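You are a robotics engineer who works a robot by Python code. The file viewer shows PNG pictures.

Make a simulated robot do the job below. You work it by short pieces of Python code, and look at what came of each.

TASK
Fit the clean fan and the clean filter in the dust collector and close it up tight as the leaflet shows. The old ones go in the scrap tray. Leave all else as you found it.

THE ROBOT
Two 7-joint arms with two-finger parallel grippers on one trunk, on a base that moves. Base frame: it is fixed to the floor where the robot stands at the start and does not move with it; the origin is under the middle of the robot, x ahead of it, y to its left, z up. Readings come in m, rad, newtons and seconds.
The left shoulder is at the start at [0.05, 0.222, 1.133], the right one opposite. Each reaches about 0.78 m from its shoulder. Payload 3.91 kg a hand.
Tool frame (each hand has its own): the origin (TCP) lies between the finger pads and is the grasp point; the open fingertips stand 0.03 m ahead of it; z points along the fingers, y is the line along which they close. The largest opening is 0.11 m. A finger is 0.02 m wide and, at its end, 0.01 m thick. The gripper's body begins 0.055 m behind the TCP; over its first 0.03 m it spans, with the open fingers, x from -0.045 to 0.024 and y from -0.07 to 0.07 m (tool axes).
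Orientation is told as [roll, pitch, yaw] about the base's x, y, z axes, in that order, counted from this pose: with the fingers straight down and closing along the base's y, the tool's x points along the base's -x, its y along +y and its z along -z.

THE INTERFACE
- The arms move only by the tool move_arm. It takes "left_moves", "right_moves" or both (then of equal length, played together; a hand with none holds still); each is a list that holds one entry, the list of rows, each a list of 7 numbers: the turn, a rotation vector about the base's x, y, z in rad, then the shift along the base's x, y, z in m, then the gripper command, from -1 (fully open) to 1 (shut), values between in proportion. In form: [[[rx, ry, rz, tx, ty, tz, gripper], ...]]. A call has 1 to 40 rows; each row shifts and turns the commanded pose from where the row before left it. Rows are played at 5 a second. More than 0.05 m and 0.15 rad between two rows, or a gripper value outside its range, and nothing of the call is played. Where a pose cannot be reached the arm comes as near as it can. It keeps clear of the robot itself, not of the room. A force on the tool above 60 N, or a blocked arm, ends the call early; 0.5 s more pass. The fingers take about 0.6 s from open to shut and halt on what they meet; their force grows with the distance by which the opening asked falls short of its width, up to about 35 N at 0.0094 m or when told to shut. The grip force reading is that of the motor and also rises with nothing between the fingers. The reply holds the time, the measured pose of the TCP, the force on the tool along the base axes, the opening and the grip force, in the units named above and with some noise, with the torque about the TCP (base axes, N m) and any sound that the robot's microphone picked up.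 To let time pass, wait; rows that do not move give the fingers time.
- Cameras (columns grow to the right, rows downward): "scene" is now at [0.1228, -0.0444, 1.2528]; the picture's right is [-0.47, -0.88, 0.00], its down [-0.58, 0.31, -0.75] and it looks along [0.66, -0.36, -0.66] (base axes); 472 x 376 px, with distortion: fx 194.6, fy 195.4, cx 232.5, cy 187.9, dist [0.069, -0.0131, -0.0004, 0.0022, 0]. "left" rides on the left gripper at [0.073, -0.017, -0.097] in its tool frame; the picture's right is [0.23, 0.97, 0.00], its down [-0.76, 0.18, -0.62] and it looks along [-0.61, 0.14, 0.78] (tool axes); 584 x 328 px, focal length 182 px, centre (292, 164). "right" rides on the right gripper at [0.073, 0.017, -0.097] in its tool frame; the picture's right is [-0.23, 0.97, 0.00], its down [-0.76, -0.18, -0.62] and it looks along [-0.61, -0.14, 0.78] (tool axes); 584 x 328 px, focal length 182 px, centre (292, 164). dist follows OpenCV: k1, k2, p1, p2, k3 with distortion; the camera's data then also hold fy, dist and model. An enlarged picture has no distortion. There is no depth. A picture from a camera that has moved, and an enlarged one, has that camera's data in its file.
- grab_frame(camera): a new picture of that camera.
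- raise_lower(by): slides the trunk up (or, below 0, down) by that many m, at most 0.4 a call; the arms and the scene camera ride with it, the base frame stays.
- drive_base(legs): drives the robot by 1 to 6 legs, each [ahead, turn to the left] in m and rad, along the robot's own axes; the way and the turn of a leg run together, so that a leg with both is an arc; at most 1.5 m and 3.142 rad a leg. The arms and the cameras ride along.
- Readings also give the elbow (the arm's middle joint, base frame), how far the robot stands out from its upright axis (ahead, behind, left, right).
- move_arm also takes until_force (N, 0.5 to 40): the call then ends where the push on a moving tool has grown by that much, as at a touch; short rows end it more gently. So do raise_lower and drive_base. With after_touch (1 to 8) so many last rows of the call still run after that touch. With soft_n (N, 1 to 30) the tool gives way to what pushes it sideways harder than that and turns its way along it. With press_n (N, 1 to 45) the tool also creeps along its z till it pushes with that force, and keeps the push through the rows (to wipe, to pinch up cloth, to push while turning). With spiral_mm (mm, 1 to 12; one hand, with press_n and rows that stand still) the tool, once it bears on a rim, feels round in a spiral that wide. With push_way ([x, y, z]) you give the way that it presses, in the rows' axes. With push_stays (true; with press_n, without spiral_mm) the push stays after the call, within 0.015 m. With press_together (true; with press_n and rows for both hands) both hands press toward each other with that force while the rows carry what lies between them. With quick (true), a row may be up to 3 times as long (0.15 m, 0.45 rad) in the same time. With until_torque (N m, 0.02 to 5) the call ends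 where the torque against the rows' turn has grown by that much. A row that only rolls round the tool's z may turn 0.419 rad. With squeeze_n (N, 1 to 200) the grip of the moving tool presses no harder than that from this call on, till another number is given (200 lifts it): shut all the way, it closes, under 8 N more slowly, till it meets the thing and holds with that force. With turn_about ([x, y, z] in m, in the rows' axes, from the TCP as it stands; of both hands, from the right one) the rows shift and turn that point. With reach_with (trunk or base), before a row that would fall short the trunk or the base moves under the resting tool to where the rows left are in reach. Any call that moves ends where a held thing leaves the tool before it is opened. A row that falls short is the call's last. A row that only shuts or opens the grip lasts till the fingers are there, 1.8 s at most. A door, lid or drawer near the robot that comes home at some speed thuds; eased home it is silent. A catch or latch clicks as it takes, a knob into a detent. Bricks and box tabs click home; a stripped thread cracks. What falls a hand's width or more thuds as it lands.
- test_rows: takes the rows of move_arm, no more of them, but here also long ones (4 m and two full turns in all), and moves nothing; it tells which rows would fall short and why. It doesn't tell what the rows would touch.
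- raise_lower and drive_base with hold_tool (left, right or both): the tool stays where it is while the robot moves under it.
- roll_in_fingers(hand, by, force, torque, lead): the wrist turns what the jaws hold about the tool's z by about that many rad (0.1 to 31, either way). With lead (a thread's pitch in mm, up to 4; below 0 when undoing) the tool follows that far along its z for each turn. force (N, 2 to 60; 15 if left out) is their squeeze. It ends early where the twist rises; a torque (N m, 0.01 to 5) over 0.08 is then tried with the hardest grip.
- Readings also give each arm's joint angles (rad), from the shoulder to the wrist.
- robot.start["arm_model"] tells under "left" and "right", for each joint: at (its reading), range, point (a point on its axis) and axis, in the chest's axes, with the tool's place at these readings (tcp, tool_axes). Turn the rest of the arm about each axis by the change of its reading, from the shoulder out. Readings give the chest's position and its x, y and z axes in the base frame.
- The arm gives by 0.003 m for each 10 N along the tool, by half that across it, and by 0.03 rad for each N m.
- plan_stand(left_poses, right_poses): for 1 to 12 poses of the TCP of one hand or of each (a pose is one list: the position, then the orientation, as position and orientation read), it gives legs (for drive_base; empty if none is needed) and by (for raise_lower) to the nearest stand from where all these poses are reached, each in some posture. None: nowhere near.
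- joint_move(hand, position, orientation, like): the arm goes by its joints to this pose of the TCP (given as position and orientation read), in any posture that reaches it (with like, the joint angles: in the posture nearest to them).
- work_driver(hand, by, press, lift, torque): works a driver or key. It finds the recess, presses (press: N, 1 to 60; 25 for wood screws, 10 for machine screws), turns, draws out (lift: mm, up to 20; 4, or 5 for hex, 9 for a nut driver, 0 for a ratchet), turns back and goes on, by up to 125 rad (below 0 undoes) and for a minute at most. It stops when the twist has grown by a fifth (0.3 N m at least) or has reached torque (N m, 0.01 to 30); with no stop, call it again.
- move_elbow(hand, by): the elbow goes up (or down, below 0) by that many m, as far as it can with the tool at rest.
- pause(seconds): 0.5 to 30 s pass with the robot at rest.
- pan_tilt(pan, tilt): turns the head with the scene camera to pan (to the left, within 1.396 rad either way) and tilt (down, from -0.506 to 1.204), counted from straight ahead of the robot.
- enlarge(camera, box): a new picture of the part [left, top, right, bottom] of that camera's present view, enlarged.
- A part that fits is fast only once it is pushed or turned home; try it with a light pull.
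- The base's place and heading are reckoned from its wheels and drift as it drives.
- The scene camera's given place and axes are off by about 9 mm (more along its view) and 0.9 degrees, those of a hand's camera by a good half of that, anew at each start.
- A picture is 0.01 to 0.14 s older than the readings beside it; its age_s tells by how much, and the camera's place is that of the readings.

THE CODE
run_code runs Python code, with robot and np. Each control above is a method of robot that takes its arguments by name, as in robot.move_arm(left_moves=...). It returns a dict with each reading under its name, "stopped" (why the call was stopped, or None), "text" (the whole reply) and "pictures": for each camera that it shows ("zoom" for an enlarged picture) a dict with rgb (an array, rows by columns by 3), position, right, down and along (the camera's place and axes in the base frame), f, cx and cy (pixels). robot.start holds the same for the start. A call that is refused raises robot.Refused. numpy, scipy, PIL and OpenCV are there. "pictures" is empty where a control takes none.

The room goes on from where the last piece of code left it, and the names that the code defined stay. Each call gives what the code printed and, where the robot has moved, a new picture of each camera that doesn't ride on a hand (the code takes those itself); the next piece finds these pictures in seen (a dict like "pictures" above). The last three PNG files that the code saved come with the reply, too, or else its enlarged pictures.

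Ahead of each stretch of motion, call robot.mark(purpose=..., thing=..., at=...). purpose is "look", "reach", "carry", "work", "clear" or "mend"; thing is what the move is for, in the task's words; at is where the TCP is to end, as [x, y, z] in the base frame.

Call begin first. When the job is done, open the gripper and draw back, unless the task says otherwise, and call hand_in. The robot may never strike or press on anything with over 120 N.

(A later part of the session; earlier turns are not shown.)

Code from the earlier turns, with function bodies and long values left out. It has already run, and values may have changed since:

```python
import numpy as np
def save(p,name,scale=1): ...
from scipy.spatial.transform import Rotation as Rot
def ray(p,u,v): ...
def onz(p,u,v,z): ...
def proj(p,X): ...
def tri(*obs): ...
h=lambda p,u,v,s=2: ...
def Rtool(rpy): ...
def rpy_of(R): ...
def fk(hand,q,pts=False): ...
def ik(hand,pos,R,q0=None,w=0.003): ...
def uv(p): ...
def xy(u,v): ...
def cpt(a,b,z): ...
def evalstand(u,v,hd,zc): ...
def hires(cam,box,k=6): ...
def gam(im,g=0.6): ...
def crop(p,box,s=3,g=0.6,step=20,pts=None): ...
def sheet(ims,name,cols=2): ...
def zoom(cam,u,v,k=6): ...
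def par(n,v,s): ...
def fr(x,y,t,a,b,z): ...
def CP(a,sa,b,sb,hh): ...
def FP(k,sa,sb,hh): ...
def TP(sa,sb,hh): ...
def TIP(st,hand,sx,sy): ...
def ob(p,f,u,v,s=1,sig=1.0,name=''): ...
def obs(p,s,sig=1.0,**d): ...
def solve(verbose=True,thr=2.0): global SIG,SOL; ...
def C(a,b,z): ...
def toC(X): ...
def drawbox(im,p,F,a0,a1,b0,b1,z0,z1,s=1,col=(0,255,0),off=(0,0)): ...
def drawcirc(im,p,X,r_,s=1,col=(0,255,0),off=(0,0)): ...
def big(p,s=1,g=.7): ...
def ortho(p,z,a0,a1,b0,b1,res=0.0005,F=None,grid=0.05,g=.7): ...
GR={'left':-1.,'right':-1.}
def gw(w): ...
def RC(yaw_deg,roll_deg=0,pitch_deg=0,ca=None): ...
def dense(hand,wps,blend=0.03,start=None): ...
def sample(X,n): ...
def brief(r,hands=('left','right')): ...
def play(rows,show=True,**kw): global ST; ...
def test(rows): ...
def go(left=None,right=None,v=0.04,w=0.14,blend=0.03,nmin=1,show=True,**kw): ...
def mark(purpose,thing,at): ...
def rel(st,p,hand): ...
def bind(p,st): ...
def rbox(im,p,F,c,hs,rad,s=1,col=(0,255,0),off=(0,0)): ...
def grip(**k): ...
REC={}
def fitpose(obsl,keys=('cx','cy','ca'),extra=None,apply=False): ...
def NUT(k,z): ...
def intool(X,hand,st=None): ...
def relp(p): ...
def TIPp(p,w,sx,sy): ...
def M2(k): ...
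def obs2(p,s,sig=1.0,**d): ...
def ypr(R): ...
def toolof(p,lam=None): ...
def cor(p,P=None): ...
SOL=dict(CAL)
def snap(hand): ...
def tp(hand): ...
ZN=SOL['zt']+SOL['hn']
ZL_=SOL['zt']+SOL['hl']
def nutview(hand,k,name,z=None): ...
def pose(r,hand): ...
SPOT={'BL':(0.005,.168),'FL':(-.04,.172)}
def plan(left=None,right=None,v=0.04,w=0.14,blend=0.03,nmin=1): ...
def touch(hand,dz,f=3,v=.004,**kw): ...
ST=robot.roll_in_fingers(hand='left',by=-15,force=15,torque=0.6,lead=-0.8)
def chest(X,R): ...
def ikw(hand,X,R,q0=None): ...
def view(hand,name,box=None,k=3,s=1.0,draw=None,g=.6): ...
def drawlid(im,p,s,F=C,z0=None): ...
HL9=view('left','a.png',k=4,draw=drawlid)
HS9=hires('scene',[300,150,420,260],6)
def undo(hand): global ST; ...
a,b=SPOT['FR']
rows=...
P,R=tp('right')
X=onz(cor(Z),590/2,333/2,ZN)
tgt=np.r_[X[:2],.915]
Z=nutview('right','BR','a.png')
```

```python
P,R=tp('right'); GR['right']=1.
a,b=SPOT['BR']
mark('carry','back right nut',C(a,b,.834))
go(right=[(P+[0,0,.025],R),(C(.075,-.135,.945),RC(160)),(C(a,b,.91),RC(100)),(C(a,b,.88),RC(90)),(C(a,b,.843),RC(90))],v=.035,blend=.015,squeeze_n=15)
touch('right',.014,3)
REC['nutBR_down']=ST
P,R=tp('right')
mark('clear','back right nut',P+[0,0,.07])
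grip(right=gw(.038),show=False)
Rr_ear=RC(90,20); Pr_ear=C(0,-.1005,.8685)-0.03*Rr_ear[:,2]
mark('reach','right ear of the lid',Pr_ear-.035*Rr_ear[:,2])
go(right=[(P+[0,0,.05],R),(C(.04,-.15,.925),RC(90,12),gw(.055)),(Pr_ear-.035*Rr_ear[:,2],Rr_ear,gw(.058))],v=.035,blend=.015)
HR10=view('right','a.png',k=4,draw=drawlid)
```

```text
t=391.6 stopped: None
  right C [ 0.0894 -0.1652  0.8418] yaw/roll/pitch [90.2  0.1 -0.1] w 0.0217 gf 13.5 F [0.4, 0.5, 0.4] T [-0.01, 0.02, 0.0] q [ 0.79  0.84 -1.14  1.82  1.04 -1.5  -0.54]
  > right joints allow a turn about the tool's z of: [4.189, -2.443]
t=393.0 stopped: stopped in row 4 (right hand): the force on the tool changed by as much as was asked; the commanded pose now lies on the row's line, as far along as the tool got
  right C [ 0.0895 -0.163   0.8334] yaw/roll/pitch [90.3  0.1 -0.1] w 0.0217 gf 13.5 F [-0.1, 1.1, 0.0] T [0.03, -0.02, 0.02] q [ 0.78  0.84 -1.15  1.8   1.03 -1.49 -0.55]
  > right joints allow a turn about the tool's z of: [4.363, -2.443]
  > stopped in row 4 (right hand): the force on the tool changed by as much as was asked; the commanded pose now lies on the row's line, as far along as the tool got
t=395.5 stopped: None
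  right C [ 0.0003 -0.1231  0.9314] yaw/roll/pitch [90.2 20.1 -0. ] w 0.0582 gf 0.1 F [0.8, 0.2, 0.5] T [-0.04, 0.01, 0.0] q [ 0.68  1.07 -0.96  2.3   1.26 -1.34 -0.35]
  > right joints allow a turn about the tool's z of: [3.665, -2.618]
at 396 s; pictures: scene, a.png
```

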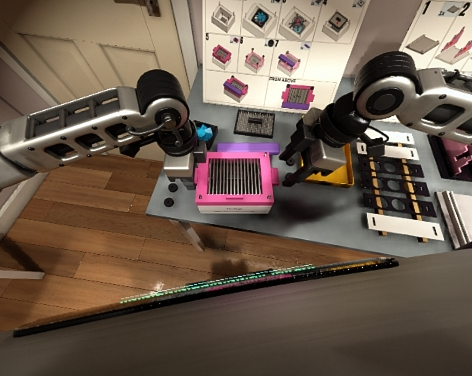

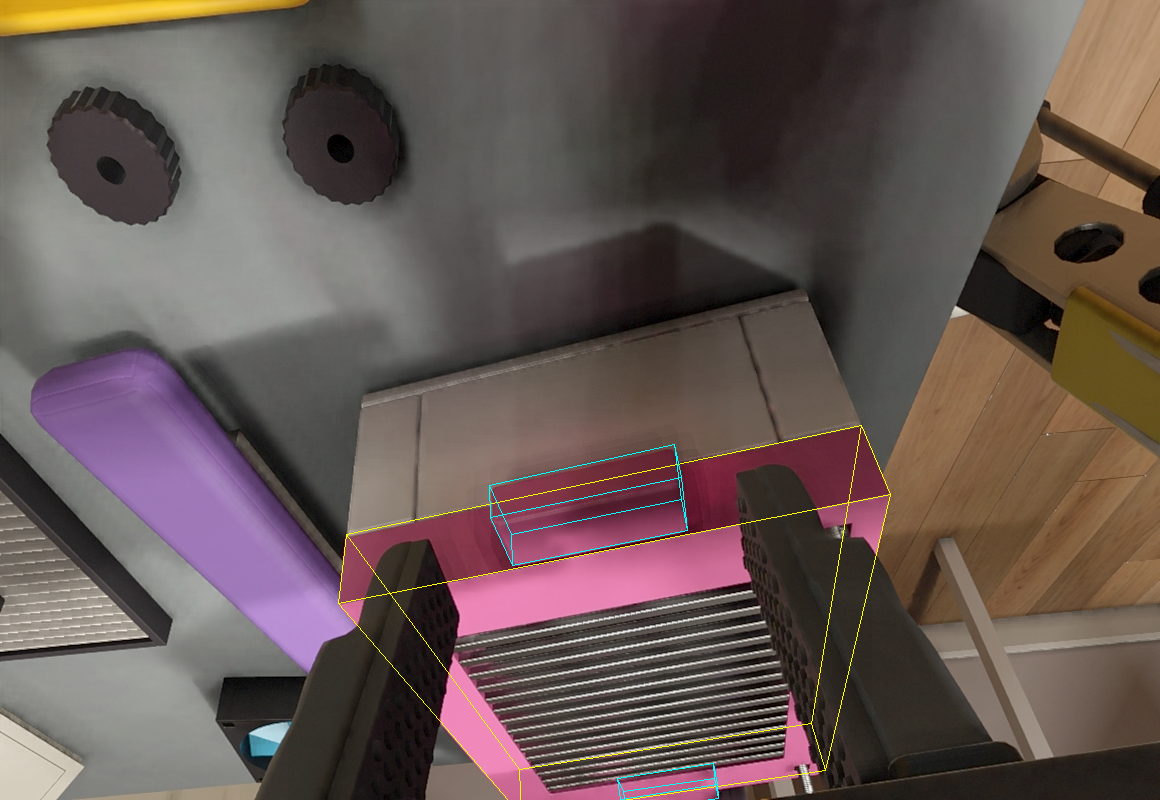

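```python
mark('reach','right ear of the lid',Pr_ear)
go(right=[(Pr_ear,Rr_ear,gw(.056))],v=.014)
grip(right=1,squeeze_n=30); brief(ST,['left'])
REC['lid_on']={hd:snap(hd) for hd in('left','right')}; REC['lid_on_st']=ST
HLlid=bind(hires('left',[150,0,440,200],4),ST); HRlid=bind(hires('right',[150,0,440,200],4),ST)
q=cor(HS9)
for n,(u,v,z) in dict(wFL=(573,658,.813),wBL=(556,528,.813),k1F=(548,480,.813),k1B=(533,361,.813),trayFRb=(420,318,.8016),trayFRt=(455,290,.824),trayFm=(200,293,.8016),edge1=(0,746,.8016),edge2=(860,886,.8016)).items(): print(n,toC(onz(q,u/1.4,v/1.4,z)))
print('nuts',toC(onz(cor(HR10),341,148,.8146)),toC(onz(cor(HR10),111,170,.8146)),toC(onz(cor(HL9),461,35,.8146)),toC(onz(cor(HL9),646,118,.8146)))
print('tray corner',toC(onz(cor(HR10),308,2,.824)))
```

```text
t=396.7 stopped: None
  right C [-0.     -0.111   0.8973] yaw/roll/pitch [89.6 19.9 -0.1] w 0.0566 gf 0.1 F [0.2, -0.7, -0.7] T [-0.01, 0.05, -0.02] q [ 0.62  1.01 -1.01  2.24  1.16 -1.3  -0.35]
  > right joints allow a turn about the tool's z of: [3.84, -2.618]
t=397.4 stopped: None
  right C [-0.0001 -0.1112  0.8971] yaw/roll/pitch [89.5 19.9 -0.2] w 0.0435 gf 27.8 F [0.2, 0.3, 0.1] T [0.03, -0.01, 0.05] q [ 0.62  1.01 -1.01  2.24  1.16 -1.3  -0.35]
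  > left_mean force: [-0.17, 0.14, 0.11]
  > right_mean force: [0.01, -0.07, -0.01]
  > right joints allow a turn about the tool's z of: [3.84, -2.618]
t=397.4 stopped: None
  left C [-0.0005  0.1022  0.8997] yaw/roll/pitch [-90.   -0.3   0.1] w 0.0437 gf 27.6 F [0.9, 0.4, -0.5] T [-0.05, -0.01, -0.08] q [ 1.01  0.45 -1.35  1.93 -2.06  1.7   2.8 ]
  > left_mean force: [-0.17, 0.14, 0.11]
  > right_mean force: [0.01, -0.07, -0.01]
  > right joints allow a turn about the tool's z of: [3.84, -2.618]
wFL [-0.1079 -0.3192  0.813 ]
wBL [-0.0688 -0.326   0.813 ]
k1F [-0.0536 -0.3281  0.813 ]
k1B [-0.0141 -0.3351  0.813 ]
trayFRb [ 0.0066 -0.3113  0.8016]
trayFRt [ 0.0051 -0.31    0.824 ]
trayFm [ 0.0156 -0.2421  0.8016]
edge1 [-0.1305 -0.1552  0.8016]
edge2 [-0.1688 -0.3871  0.8016]
nuts [ 0.0382 -0.1571  0.8146] [ 0.0881 -0.1653  0.8146] [-0.0385  0.1722  0.8146] [0.0045 0.1674 0.8146]
tray corner [ 0.0302 -0.1835  0.824 ]
at 397 s; pictures: scene, 307_zoom.png, 308_zoom.png, 309_zoom.png
```

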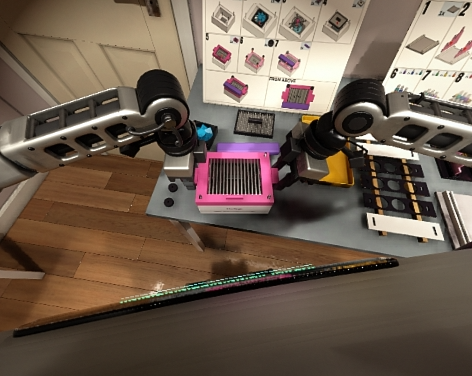

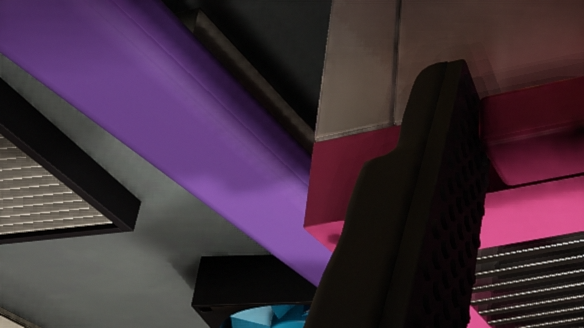

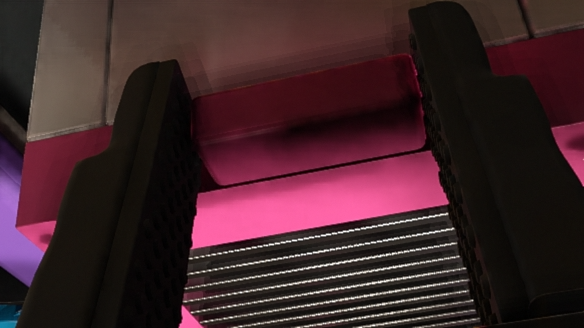

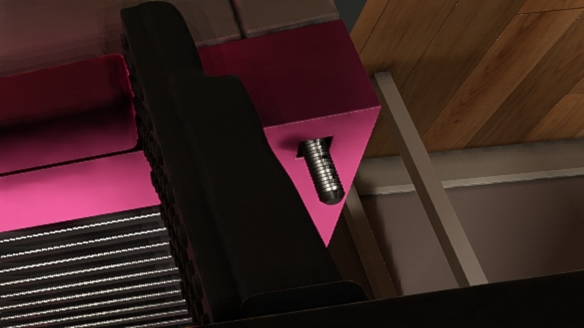

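```python
P,R=tp('left'); print(toC(P),toC(tp('right')[0]))
mark('reach','left ear of the lid, higher grip to clear the stud',P+[0,0,.005])
grip(left=gw(.052),show=False)
go(left=[(C(toC(P)[0],toC(P)[1]-.0015,P[2]+.005),R)],v=.004,show=False)
grip(left=1,squeeze_n=30)
REC['lid_on']={hd:snap(hd) for hd in('left','right')}; REC['lid_on_st']=ST
HLlid=bind(hires('left',[150,0,440,200],4),ST)
print(toC(tp('left')[0]))
def Rz(deg): return Rot.from_euler('z',deg,degrees=True).as_matrix()
def plan2(c0,R0,wps,v=.03,w=.1,blend=.015,nmin=1):
    # rigid two-hand carry: object frame (c0,R0) follows wps
    GR['obj']=0; X=dense('obj',wps,blend,start=(c0,R0)); H={hd:tp(hd) for hd in('left','right')}
    for n in range(nmin,200):
        ro=sample(X,n); c=c0.copy(); Rr=np.eye(3); rows={hd:[] for hd in H}; last={hd:H[hd][0] for hd in H}
        for r_ in ro:
            c=c+r_[3:6]; Rr=Rot.from_rotvec(r_[:3]).as_matrix()@Rr
            for hd in H:
                p=c+Rr@(H[hd][0]-c0); rows[hd].append(np.r_[r_[:3],p-last[hd],GR[hd]]); last[hd]=p
        rows={hd:np.array(r_) for hd,r_ in rows.items()}
        if all(np.linalg.norm(r_[:,:3],axis=1).max()<=w and np.linalg.norm(r_[:,3:6],axis=1).max()<=v for r_ in rows.values()): return rows
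LID0=C(0,0,ZL_); LIDD=C(-.076,-.2028,SOL['zt']+.023)
rows=plan2(LID0,np.eye(3),[(LID0+[0,0,.047],None),(C(-.03,-.11,ZL_+.047),Rz(-7)),(C(-.062,-.208,ZL_+.044),Rz(-10)),(C(-.076,-.2028,.88),Rz(-10)),(LIDD,Rz(-10))]); test(rows)
big(HLlid,.8,.6).save('a.png')
```

```text
[-0.0007  0.1015  0.8992] [ 0.0001 -0.1115  0.897 ]
t=399.7 stopped: None
  left C [-0.0001  0.0999  0.9036] yaw/roll/pitch [-90.   -0.3  -0.1] w 0.0434 gf 27.9 F [-0.1, -1.0, -0.9] T [-0.02, 0.0, 0.03] q [ 1.02  0.44 -1.34  1.93 -2.05  1.71  2.81]
  > left_mean force: [-0.05, -1.12, 0.03]
  > right_mean force: [-0.11, 0.61, 0.2]
  > left joints allow a turn about the tool's z of: [5.934, -0.349]
[-0.0005  0.0999  0.9037]
15 rows: every row is in reach
at 400 s; pictures: scene, a.png
```

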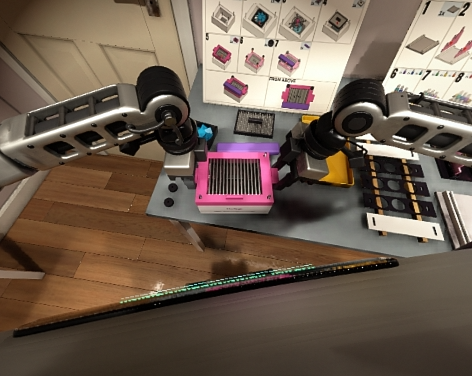

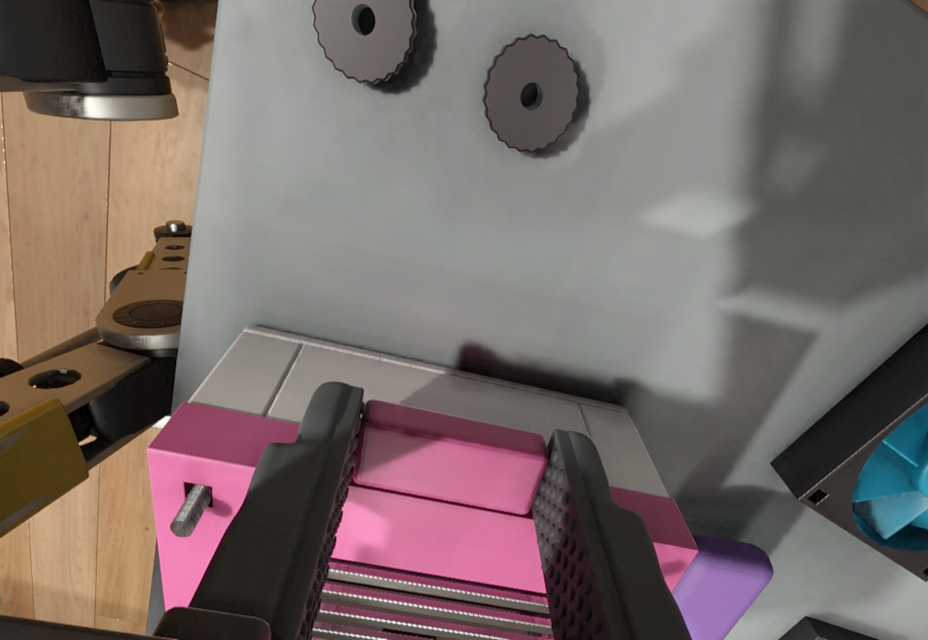

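```python
HS10=hires('scene',[175,120,300,222],6)
mark('work','lid',tp('right')[0]+[0,0,.048])
rows={hd:np.array([[0,0,0,0,0,.006,1]]*8) for hd in('left','right')}
play(rows,until_force=12)
HS11=hires('scene',[175,120,300,222],6); big(HS11,1.3,.6).save('a.png')
A_=view('left','b.png',k=3); B_=view('right','c.png',k=3)
```

```text
t=402.0 stopped: None
  left C [0.0007 0.1014 0.9533] yaw/roll/pitch [-90.   -0.1  -0.2] w 0.0434 gf 27.4 F [-0.6, -2.0, -1.7] T [0.12, -0.01, 0.08] q [ 1.09  0.43 -1.27  1.98 -1.94  1.81  2.85]
  right C [-0.0007 -0.1108  0.9447] yaw/roll/pitch [89.8 20.2 -0. ] w 0.0435 gf 27.7 F [0.5, 2.8, 1.0] T [0.09, -0.02, -0.09] q [ 0.71  1.03 -0.94  2.31  1.28 -1.4  -0.3 ]
  > left joints allow a turn about the tool's z of: [5.934, -0.175]
  > right joints allow a turn about the tool's z of: [3.491, -2.618]
at 402 s; pictures: scene, a.png, b.png, c.png
```

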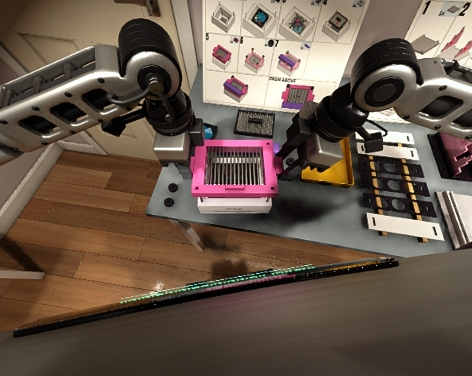

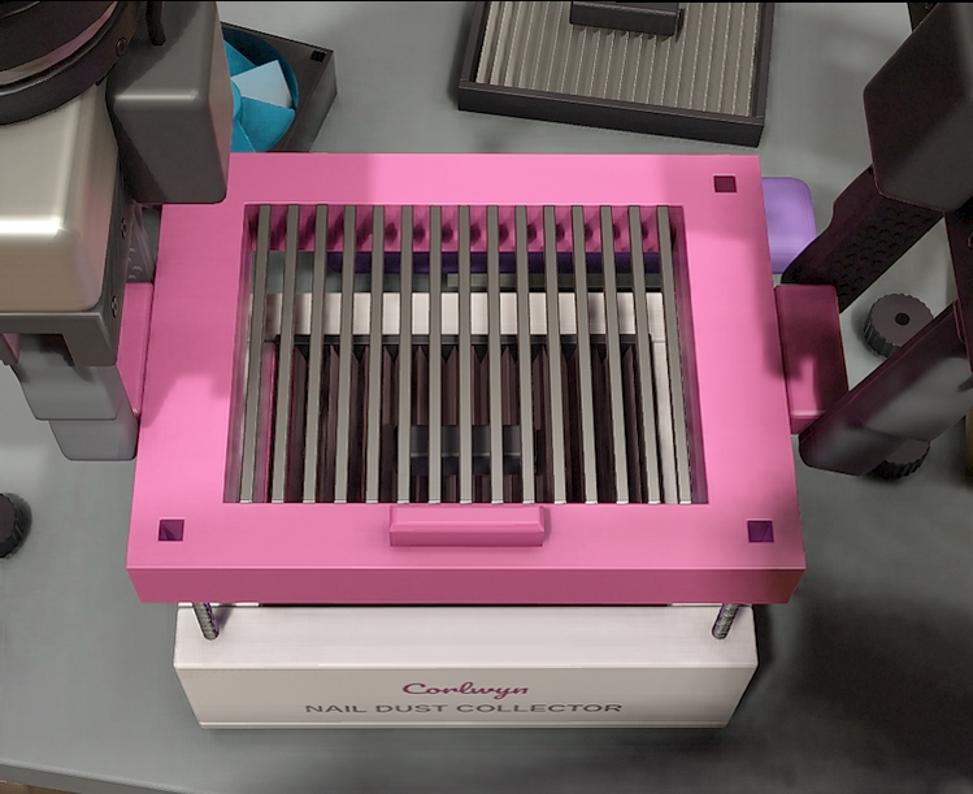

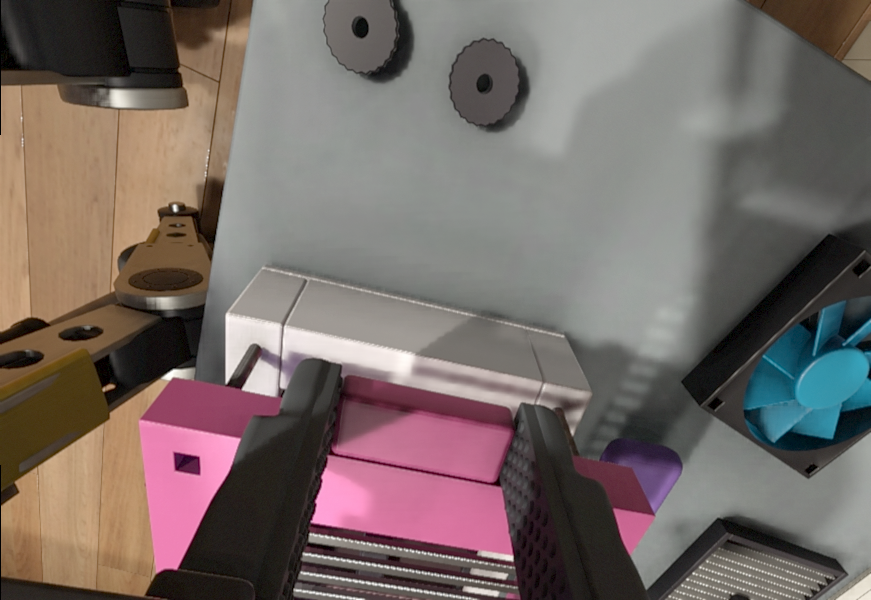

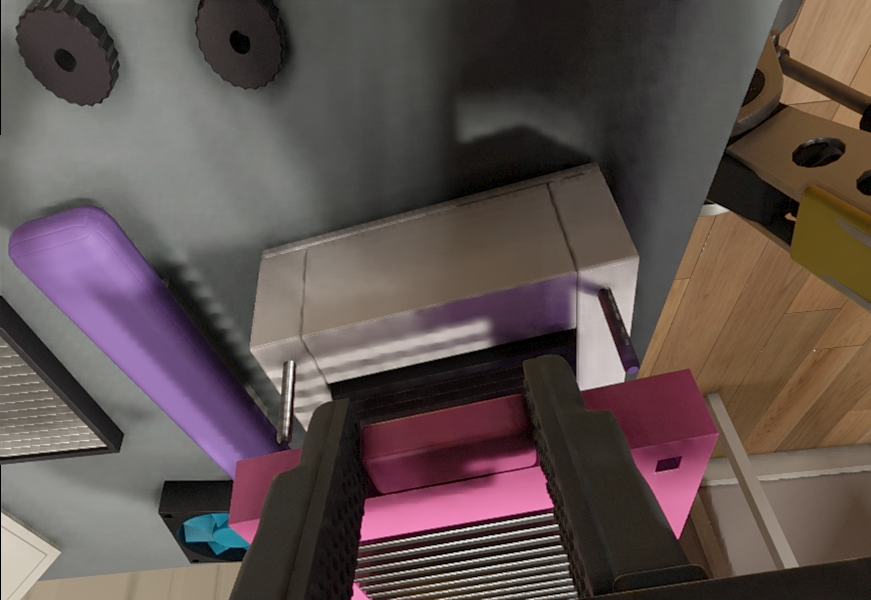

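```python
REC['lid_up']=dict(L=A_,R=B_,S=HS11,st=ST)
c0=LID0+[0,0,.048]
rows=plan2(c0,np.eye(3),[(C(-.03,-.11,ZL_+.048),Rz(-7)),(C(-.064,-.208,ZL_+.045),Rz(-10)),(C(-.076,-.2028,.895),Rz(-10)),(C(-.076,-.2028,.878),Rz(-10))],v=.028,blend=.012)
mark('carry','lid',C(-.095,-.312,.838))
test(rows); play(rows)
def FL_(a,b,z): return fr(*C(-.076,-.2028,0)[:2],SOL['ca']+np.radians(-10),a,b,z)
dr=lambda im,p,s:(drawlid(im,p,s,FL_,.878),drawbox(im,p,FL_,-.068,.068,-.0877,.0877,.8016,.8016,s,(255,0,0)),drawbox(im,p,FL_,-.042,.042,-.114,.110,.812,.812,s,(0,255,0)))
A_=view('left','a.png',k=3,draw=dr); B_=view('right','b.png',k=3,draw=dr)
HS12=hires('scene',[185,130,400,255],4); im=big(HS12,1.3,.6); dr(im,HS12,1.3); im.save('c.png')
```

```text
12 rows: every row is in reach
t=404.8 stopped: None
  left C [-0.0592 -0.1023  0.8998] yaw/roll/pitch [-99.7  -0.1   0. ] w 0.0434 gf 28.2 F [0.4, -2.0, -2.3] T [0.15, 0.09, 0.08] q [ 1.03 -0.19 -1.53  1.61 -2.1   1.72  2.99]
  right C [-0.0946 -0.3112  0.8927] yaw/roll/pitch [79.4 20.  -4. ] w 0.0435 gf 28.1 F [0.6, 1.6, 0.8] T [0.17, -0.25, 0.05] q [ 0.42  1.94 -1.31  2.38  1.54 -0.47 -0.9 ]
  > left joints allow a turn about the tool's z of: [6.109, -0.175]
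  > right joints allow a turn about the tool's z of: [3.84, -2.094]
at 405 s; pictures: scene, a.png, b.png, c.png
```

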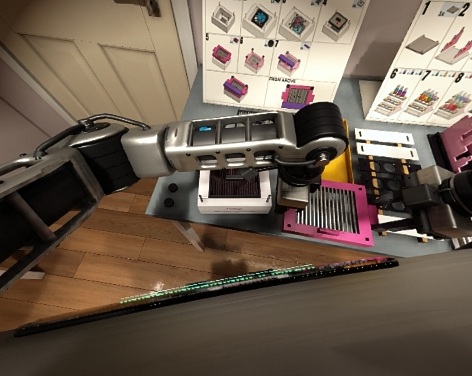

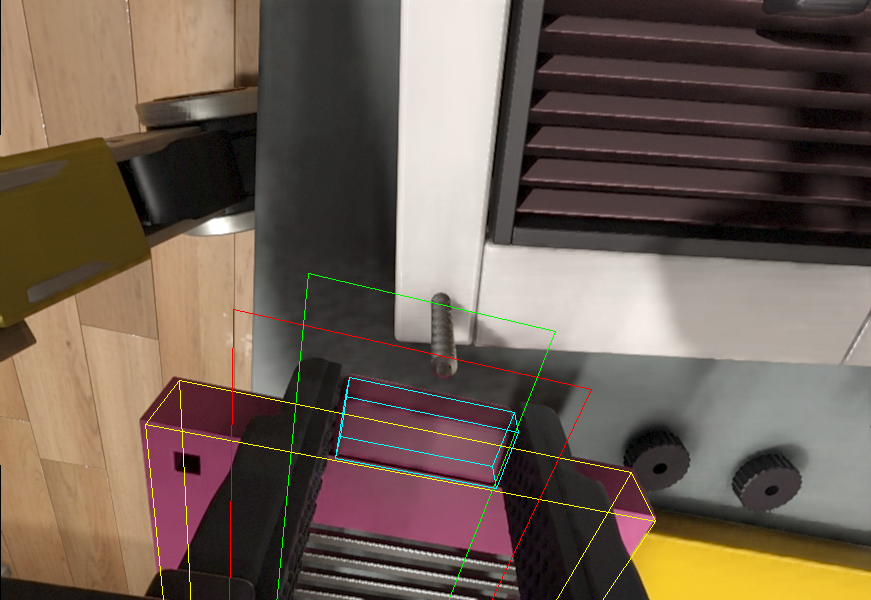

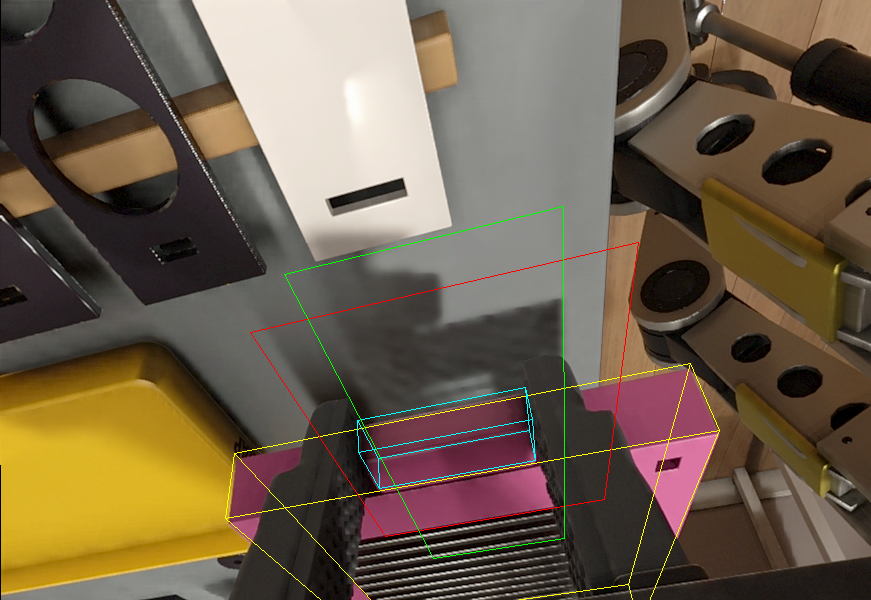

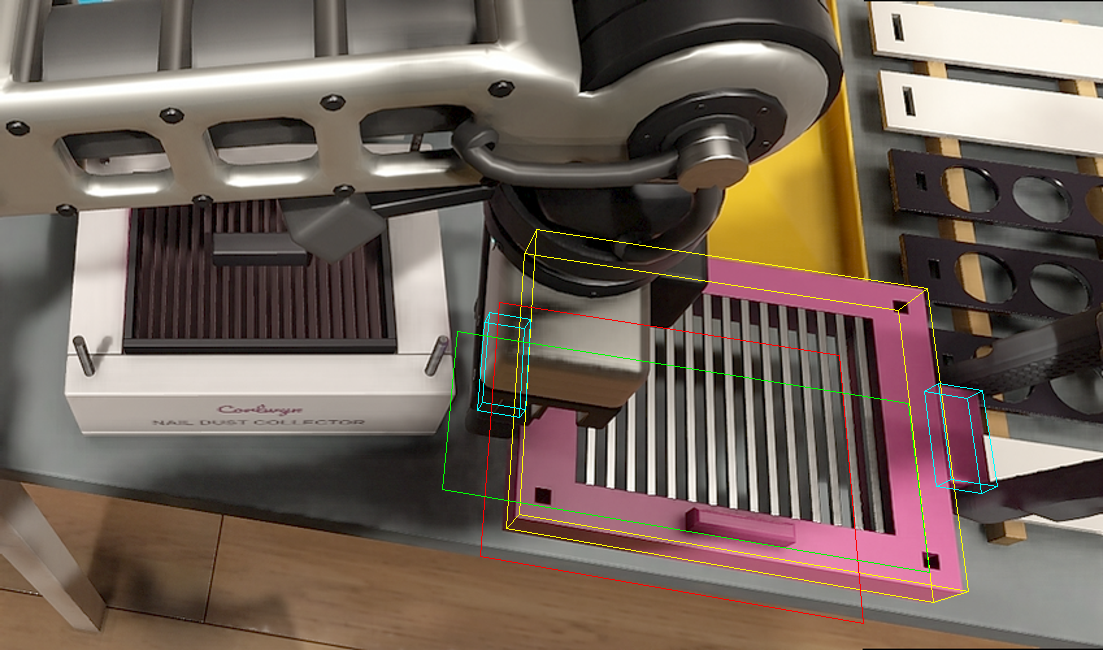

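```python
def toF(F,X):
    o=F(0,0,0); ea=F(1,0,0)-o; eb=F(0,1,0)-o; return np.array([(X-o)@ea,(X-o)@eb,X[2]])
qa,qb=cor(A_),cor(B_)
print('corner',toF(FL_,onz(qa,396,341,.8594)),'side',toF(FL_,onz(qa,845,363,.8594)),'stud',toF(FL_,onz(qa,444,368,.8955)),toF(FL_,onz(qa,441,300,.8594)))
for (u,v),(us,vs) in (((451,226),(579,656)),((315,261),(563,523))):
    X,e=tri((qb,u,v),(cor(HS9),us/1.4,vs/1.4)); print('plate',toF(FL_,X),e)
for hd in('left','right'):
    t,R=tp(hd); print(hd,[toF(FL_,t+R@np.array(k)).round(4) for k in([.01,0,.03],[.01,0,.018],[.024,0,-.055])])
```

```text
corner [-0.012   0.1148  0.8594] side [0.1031 0.136  0.8594] stud [-0.0033  0.1273  0.8955] [-0.0034  0.1276  0.8594]
plate [-0.0109 -0.1196  0.8164] [0.0007257869191526195, 0.0007257869191526666]
plate [ 0.0291 -0.1197  0.8172] [0.0005401981174435528, 0.0005401981174435461]
left [array([-0.0014,  0.1111,  0.8702]), array([-0.0014,  0.1112,  0.8822]), array([-0.0014,  0.1253,  0.9552])]
right [array([ 0.0003, -0.1091,  0.8611]), array([ 0.0002, -0.1133,  0.8723]), array([-0.0001, -0.1519,  0.9358])]
at 405 s; pictures: none, as the robot has not moved
```

```python
d=(FL_(0,-.0015,0)-FL_(0,0,0))
r1=[[0,0,0,d[0]/3,d[1]/3,-.015,1]]*3
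mark('carry','lid',tp('right')[0]+[0,0,-.054])
play({hd:np.array(r1+[[0,0,0,0,0,-.004,1]]*3) for hd in('left','right')},until_force=4)
for hd in('left','right'): print(toF(FL_,tp(hd)[0]))
```

```text
t=408.0 stopped: stopped in row 6 (right hand): the force on the tool changed by as much as was asked; the commanded pose now lies on the row's line, as far along as the tool got
  left C [-0.0585 -0.1044  0.8453] yaw/roll/pitch [-99.9   0.1   0.1] w 0.0434 gf 27.1 F [0.1, -0.1, -2.7] T [0.06, -0.02, -0.02] q [ 0.96 -0.19 -1.61  1.5  -2.18  1.61  2.94]
  right C [-0.095  -0.312   0.8372] yaw/roll/pitch [79.4 20.1 -3.7] w 0.0435 gf 27.9 F [-0.3, -0.7, 0.6] T [0.16, -0.03, 0.04] q [ 0.36  1.77 -1.38  2.24  1.34 -0.4  -0.78]
  > left joints allow a turn about the tool's z of: [6.109, -0.349]
  > right joints allow a turn about the tool's z of: [3.665, -2.269]
  > stopped in row 6 (right hand): the force on the tool changed by as much as was asked; the commanded pose now lies on the row's line, as far along as the tool got
[-0.0004  0.0996  0.8452]
[ 0.0009 -0.1114  0.8369]
at 408 s; pictures: scene
```

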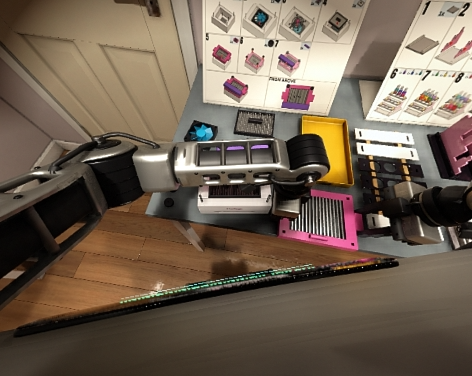

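```python
play({'left':np.array([[0,0,0,0,0,-.0015,1]])},show=False)
REC['lid_down']={hd:snap(hd) for hd in('left','right')}; REC['lid_down_st']=ST; brief(ST)
mark('clear','lid',tp('right')[0]+[0,0,.08])
grip(left=gw(.054),right=gw(.054),show=False)
PL,RL=tp('left'); PR,RR=tp('right')
mark('reach','old filter',C(0,0,.935))
rows=plan(left=[(PL+[0,0,.105],RL),(C(-.03,.05,.965),RC(225)),(C(0,.2,.965),RC(180),gw(.035))],
          right=[(PR+[0,0,.035]-.03*RR[:,2],RR),(C(-.07,-.29,.94),RC(83,15)),(C(-.02,-.12,.955),RC(90,3),gw(.04)),(C(0,-.01,.953),RC(90),gw(.032)),(C(0,0,.935),RC(90),gw(.032))],v=.04,blend=.015)
test(rows)
pl=PL+np.cumsum(rows['left'][:,3:6],0); pr=PR+np.cumsum(rows['right'][:,3:6],0)
for a_,b_ in zip(pl,pr): print(toC(a_),toC(b_))
```

```text
t=408.4 stopped: None
  left C [-0.0581 -0.1047  0.8439] yaw/roll/pitch [-99.9  -0.2  -0. ] w 0.0434 gf 26.9 F [0.1, 0.5, -1.6] T [0.07, 0.01, -0.01] q [ 0.95 -0.19 -1.62  1.5  -2.18  1.6   2.94]
  right C [-0.0954 -0.3151  0.8373] yaw/roll/pitch [79.4 19.8 -3.8] w 0.0435 gf 28.3 F [-0.4, -0.9, 0.3] T [0.05, -0.01, -0.04] q [ 0.36  1.77 -1.37  2.25  1.33 -0.41 -0.77]
  > left joints allow a turn about the tool's z of: [6.109, -0.349]
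16 rows: every row is in reach
[-0.0592 -0.1057  0.8583] [-0.0961 -0.3167  0.8489]
[-0.0592 -0.1057  0.8911] [-0.0968 -0.3209  0.8745]
[-0.0592 -0.1057  0.9286] [-0.0954 -0.3221  0.9023]
[-0.0565 -0.0913  0.9498] [-0.0821 -0.3054  0.9226]
[-0.0509 -0.0611  0.9531] [-0.0692 -0.2861  0.9397]
[-0.0452 -0.0309  0.9563] [-0.0606 -0.258   0.9428]
[-0.0395 -0.0006  0.9596] [-0.0522 -0.2296  0.9453]
[-0.0338  0.0296  0.9628] [-0.0439 -0.2012  0.9478]
[-0.0285  0.0574  0.965 ] [-0.0355 -0.1727  0.9503]
[-0.024   0.0801  0.965 ] [-0.0271 -0.1443  0.9529]
[-0.0194  0.1028  0.965 ] [-0.0193 -0.1157  0.9548]
[-0.0149  0.1256  0.965 ] [-0.0139 -0.0864  0.9544]
[-0.0103  0.1483  0.965 ] [-0.0085 -0.057   0.9539]
[-0.0058  0.171   0.965 ] [-0.0032 -0.0277  0.9533]
[-0.0018  0.1909  0.965 ] [-0.     -0.006   0.9455]
[-0.     0.2    0.965] [-0.     0.     0.935]
at 409 s; pictures: scene
```

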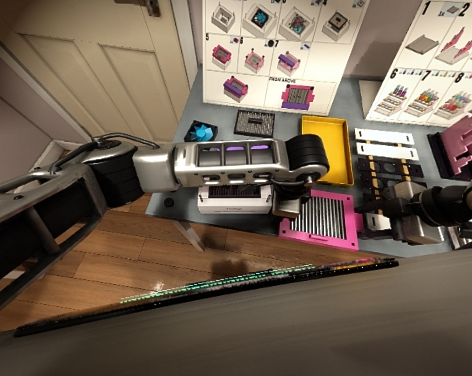

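```python
play(rows)
def drawfilt(im,p,s,F=C,z0=.8474):
    drawbox(im,p,F,-.0474,.0474,-.0617,.0617,z0,z0+.012,s,(255,255,0)); drawbox(im,p,F,-.006,.006,-.022,.022,z0+.012,z0+.025,s,(0,255,255))
def drawhouse(im,p,s):
    drawbox(im,p,C,-.0678,.0678,-.0875,.0875,.8016,.8594,s,(0,255,0))
    for k in('BL','BR','FL','FR'): drawcirc(im,p,NUT(k,.8955),.0015,s,(255,0,0)); drawcirc(im,p,NUT(k,.8594),.002,s,(255,0,0))
HR13=view('right','a.png',box=[120,0,470,200],k=3.3,draw=lambda im,p,s:(drawfilt(im,p,s),drawhouse(im,p,s)))
HS13=hires('scene',[150,95,400,255],4); im=big(HS13,1.2,.6); drawlid(im,HS13,1.2,FL_,.8246); drawhouse(im,HS13,1.2); im.save('b.png')
```

```text
t=412.7 stopped: None
  left C [0.0001 0.2013 0.9636] yaw/roll/pitch [-180.    -0.3    0.1] w 0.0346 gf 0.0 F [0.1, 0.4, -0.1] T [0.0, -0.01, 0.0] q [ 1.28  0.79 -1.41  2.07 -1.77  1.62  1.1 ]
  right C [0.0003 0.0013 0.9334] yaw/roll/pitch [89.9 -0.3  0.3] w 0.0321 gf 0.0 F [-0.7, -0.6, 0.6] T [-0.02, 0.01, 0.02] q [ 1.12  0.43 -1.38  2.    1.2  -1.74  0.09]
  > left joints allow a turn about the tool's z of: [4.014, -1.92]
  > right joints allow a turn about the tool's z of: [2.967, -3.142]
at 413 s; pictures: scene, a.png, b.png
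```

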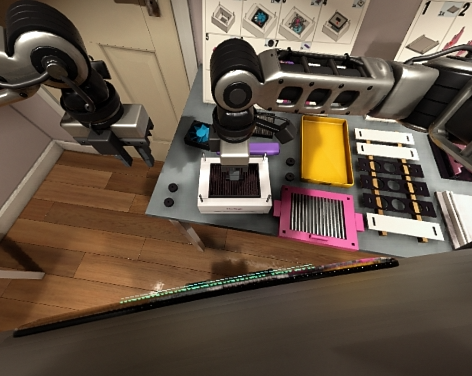

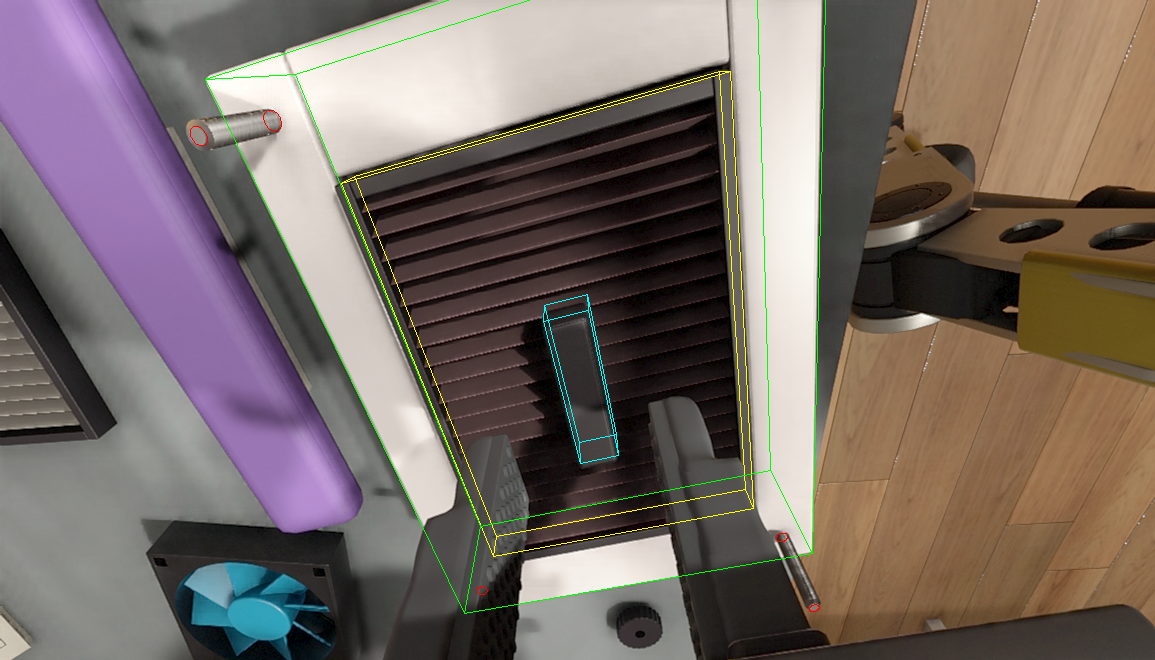

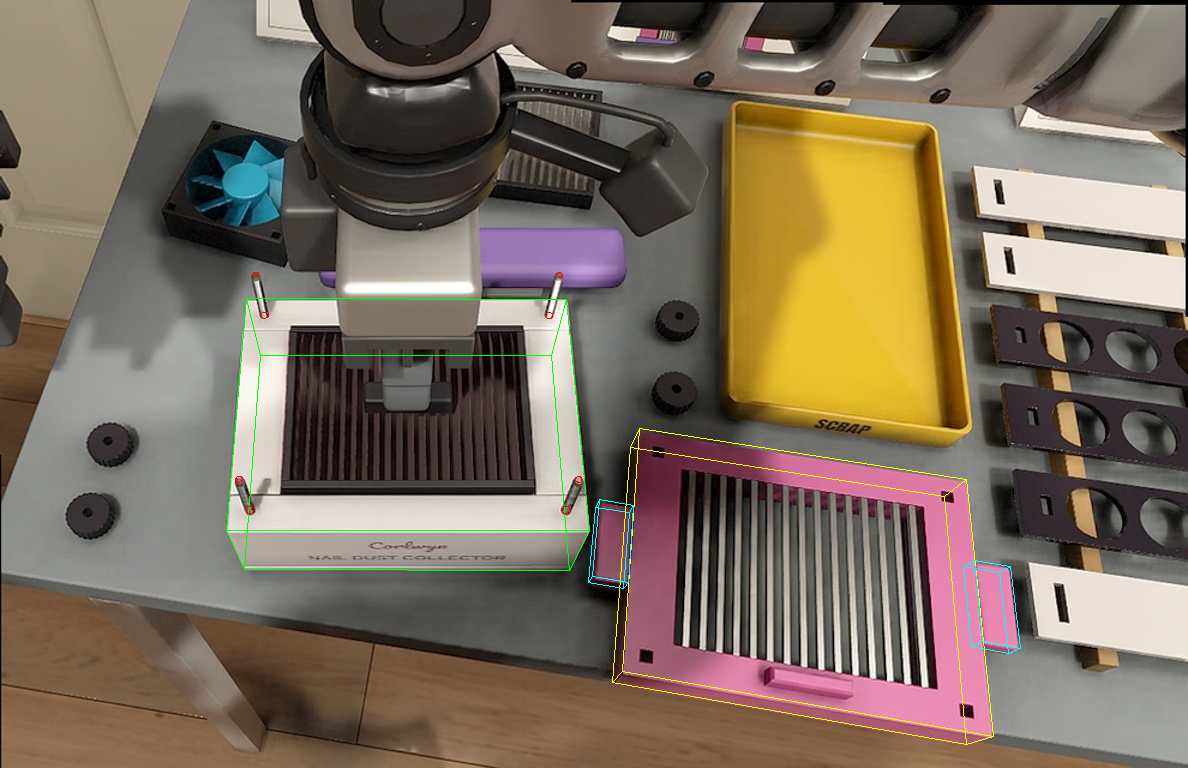

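```python
mark('reach','old filter',C(0,0,.892))
go(right=[(C(0,0,.892),RC(90),gw(.026))],v=.016)
grip(right=1,squeeze_n=20)
HRfilt=view('right','a.png',box=[120,0,470,200],k=3.3,draw=lambda im,p,s:(drawfilt(im,p,s),drawhouse(im,p,s))); REC['filt_in']=ST
q=cor(HS13)
tc=np.array([onz(q,u/1.2,v/1.2,.824) for u,v in[(731,101),(938,121),(975,431),(722,404)]]); print([toC(k) for k in tc])
TC=tc.mean(0); e=(tc[0]+tc[1]-tc[2]-tc[3])/2; TA=np.arctan2(e[1],e[0]); print(toC(TC),np.degrees(TA-SOL['ca']),np.linalg.norm(e),np.linalg.norm(tc[0]-tc[1]),np.linalg.norm(tc[2]-tc[3]))
def FT(a,b,z): return fr(TC[0],TC[1],TA,a,b,z)
```

```text
t=414.0 stopped: None
  right C [0.0003 0.0012 0.8958] yaw/roll/pitch [89.9  0.2 -0.1] w 0.0256 gf 0.0 F [-0.1, -0.2, 7.7] T [-0.06, 0.05, 0.02] q [ 1.06  0.44 -1.44  1.96  1.11 -1.66  0.06]
  > right joints allow a turn about the tool's z of: [3.142, -3.142]
t=415.2 stopped: None
  right C [0.0003 0.0012 0.8958] yaw/roll/pitch [89.9  0.2 -0.1] w 0.011 gf 20.9 F [-0.6, -1.5, 6.0] T [-0.03, 0.02, -0.02] q [ 1.06  0.44 -1.44  1.96  1.11 -1.66  0.06]
  > left_mean force: [0.03, 0.09, 0.07]
  > right_mean force: [-0.45, -0.7, 6.67]
  > right joints allow a turn about the tool's z of: [3.142, -3.142]
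[array([ 0.2537, -0.218 ,  0.824 ]), array([ 0.2361, -0.3522,  0.824 ]), array([ 0.0052, -0.3137,  0.824 ]), array([ 0.022 , -0.1765,  0.824 ])]
[ 0.1292 -0.2651  0.824 ] -9.809033139716336 0.2347314337905499 0.13533093038823218 0.138229604279923
at 415 s; pictures: scene, a.png
```

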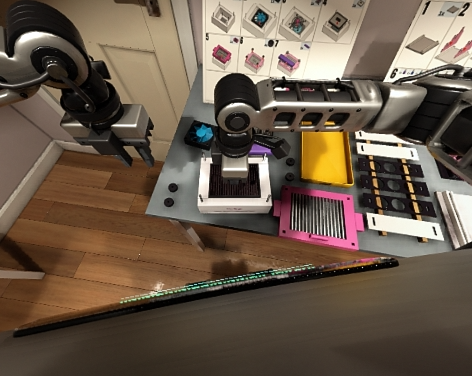

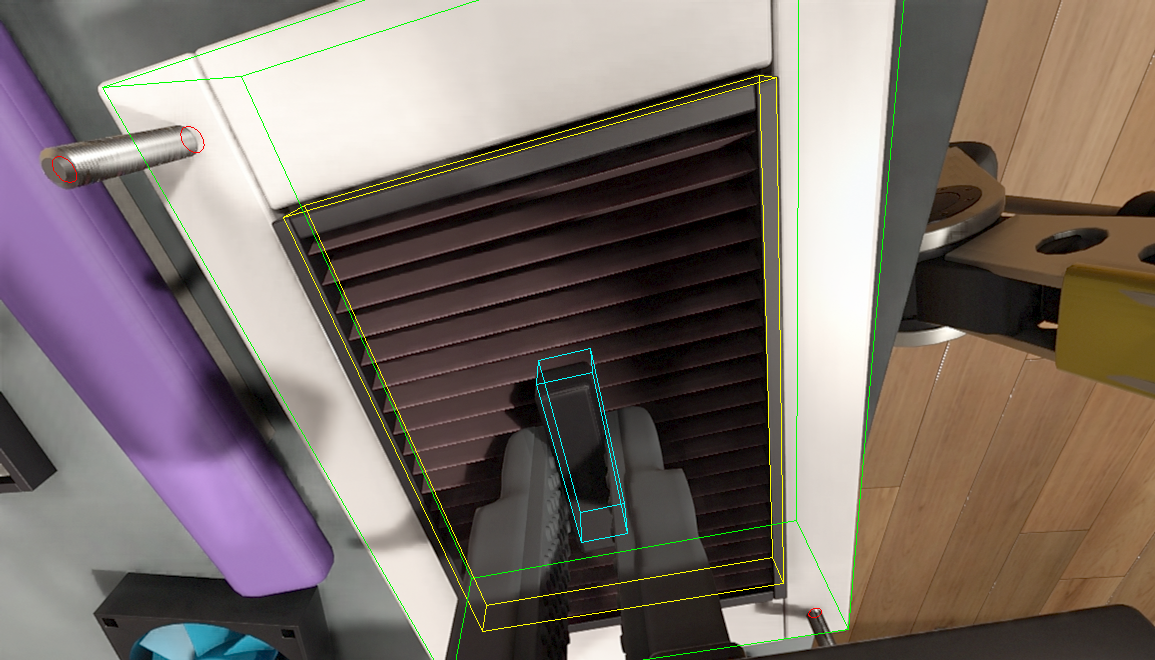

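```python
P,R=tp('right')
mark('carry','old filter',FT(.043,0,.847))
play({'right':np.array([[0,0,0,0,0,.006,1]]*3)},until_force=15)
if not ST['stopped']:
    Rt=RC(0,ca=TA)
    rows=plan(right=[(P+[0,0,.064],R),(C(.09,-.16,.955),RC(40)),(FT(.043,0,.915),Rt),(FT(.043,0,.878),Rt)],v=.04,blend=.015); test(rows); play(rows)
def drawtray(im,p,s): drawbox(im,p,FT,-.117,.117,-.068,.068,.8016,.824,s,(0,255,0)); drawbox(im,p,FT,.043-.062,.043+.062,-.0474,.0474,.804,.804,s,(255,0,0))
B_=view('right','a.png',box=[60,0,520,220],k=2.5,draw=drawtray)
HS14=hires('scene',[175,130,290,222],6); im=big(HS14,1.7,.5); drawhouse(im,HS14,1.7); im.save('b.png')
S_=hires('scene',[280,90,380,200],4); im=big(S_,2,.6); drawtray(im,S_,2); im.save('c.png')
```

```text
t=416.3 stopped: None
  right C [-0.0009 -0.      0.9116] yaw/roll/pitch [89.8  0.2 -0. ] w 0.011 gf 20.5 F [-0.2, 0.0, -0.6] T [0.01, 0.03, 0.01] q [ 1.08  0.44 -1.41  1.98  1.14 -1.69  0.07]
  > right joints allow a turn about the tool's z of: [3.142, -3.142]
16 rows: every row is in reach
t=420.0 stopped: None
  right C [ 0.1718 -0.2723  0.8796] yaw/roll/pitch [-9.7 -0.2  0. ] w 0.0109 gf 20.3 F [0.2, -0.7, -1.2] T [0.01, 0.01, 0.0] q [ 0.94  0.96 -1.12  1.5   1.23 -1.47  0.8 ]
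  > right joints allow a turn about the tool's z of: [2.269, -3.84]
at 420 s; pictures: scene, a.png, b.png, c.png
```

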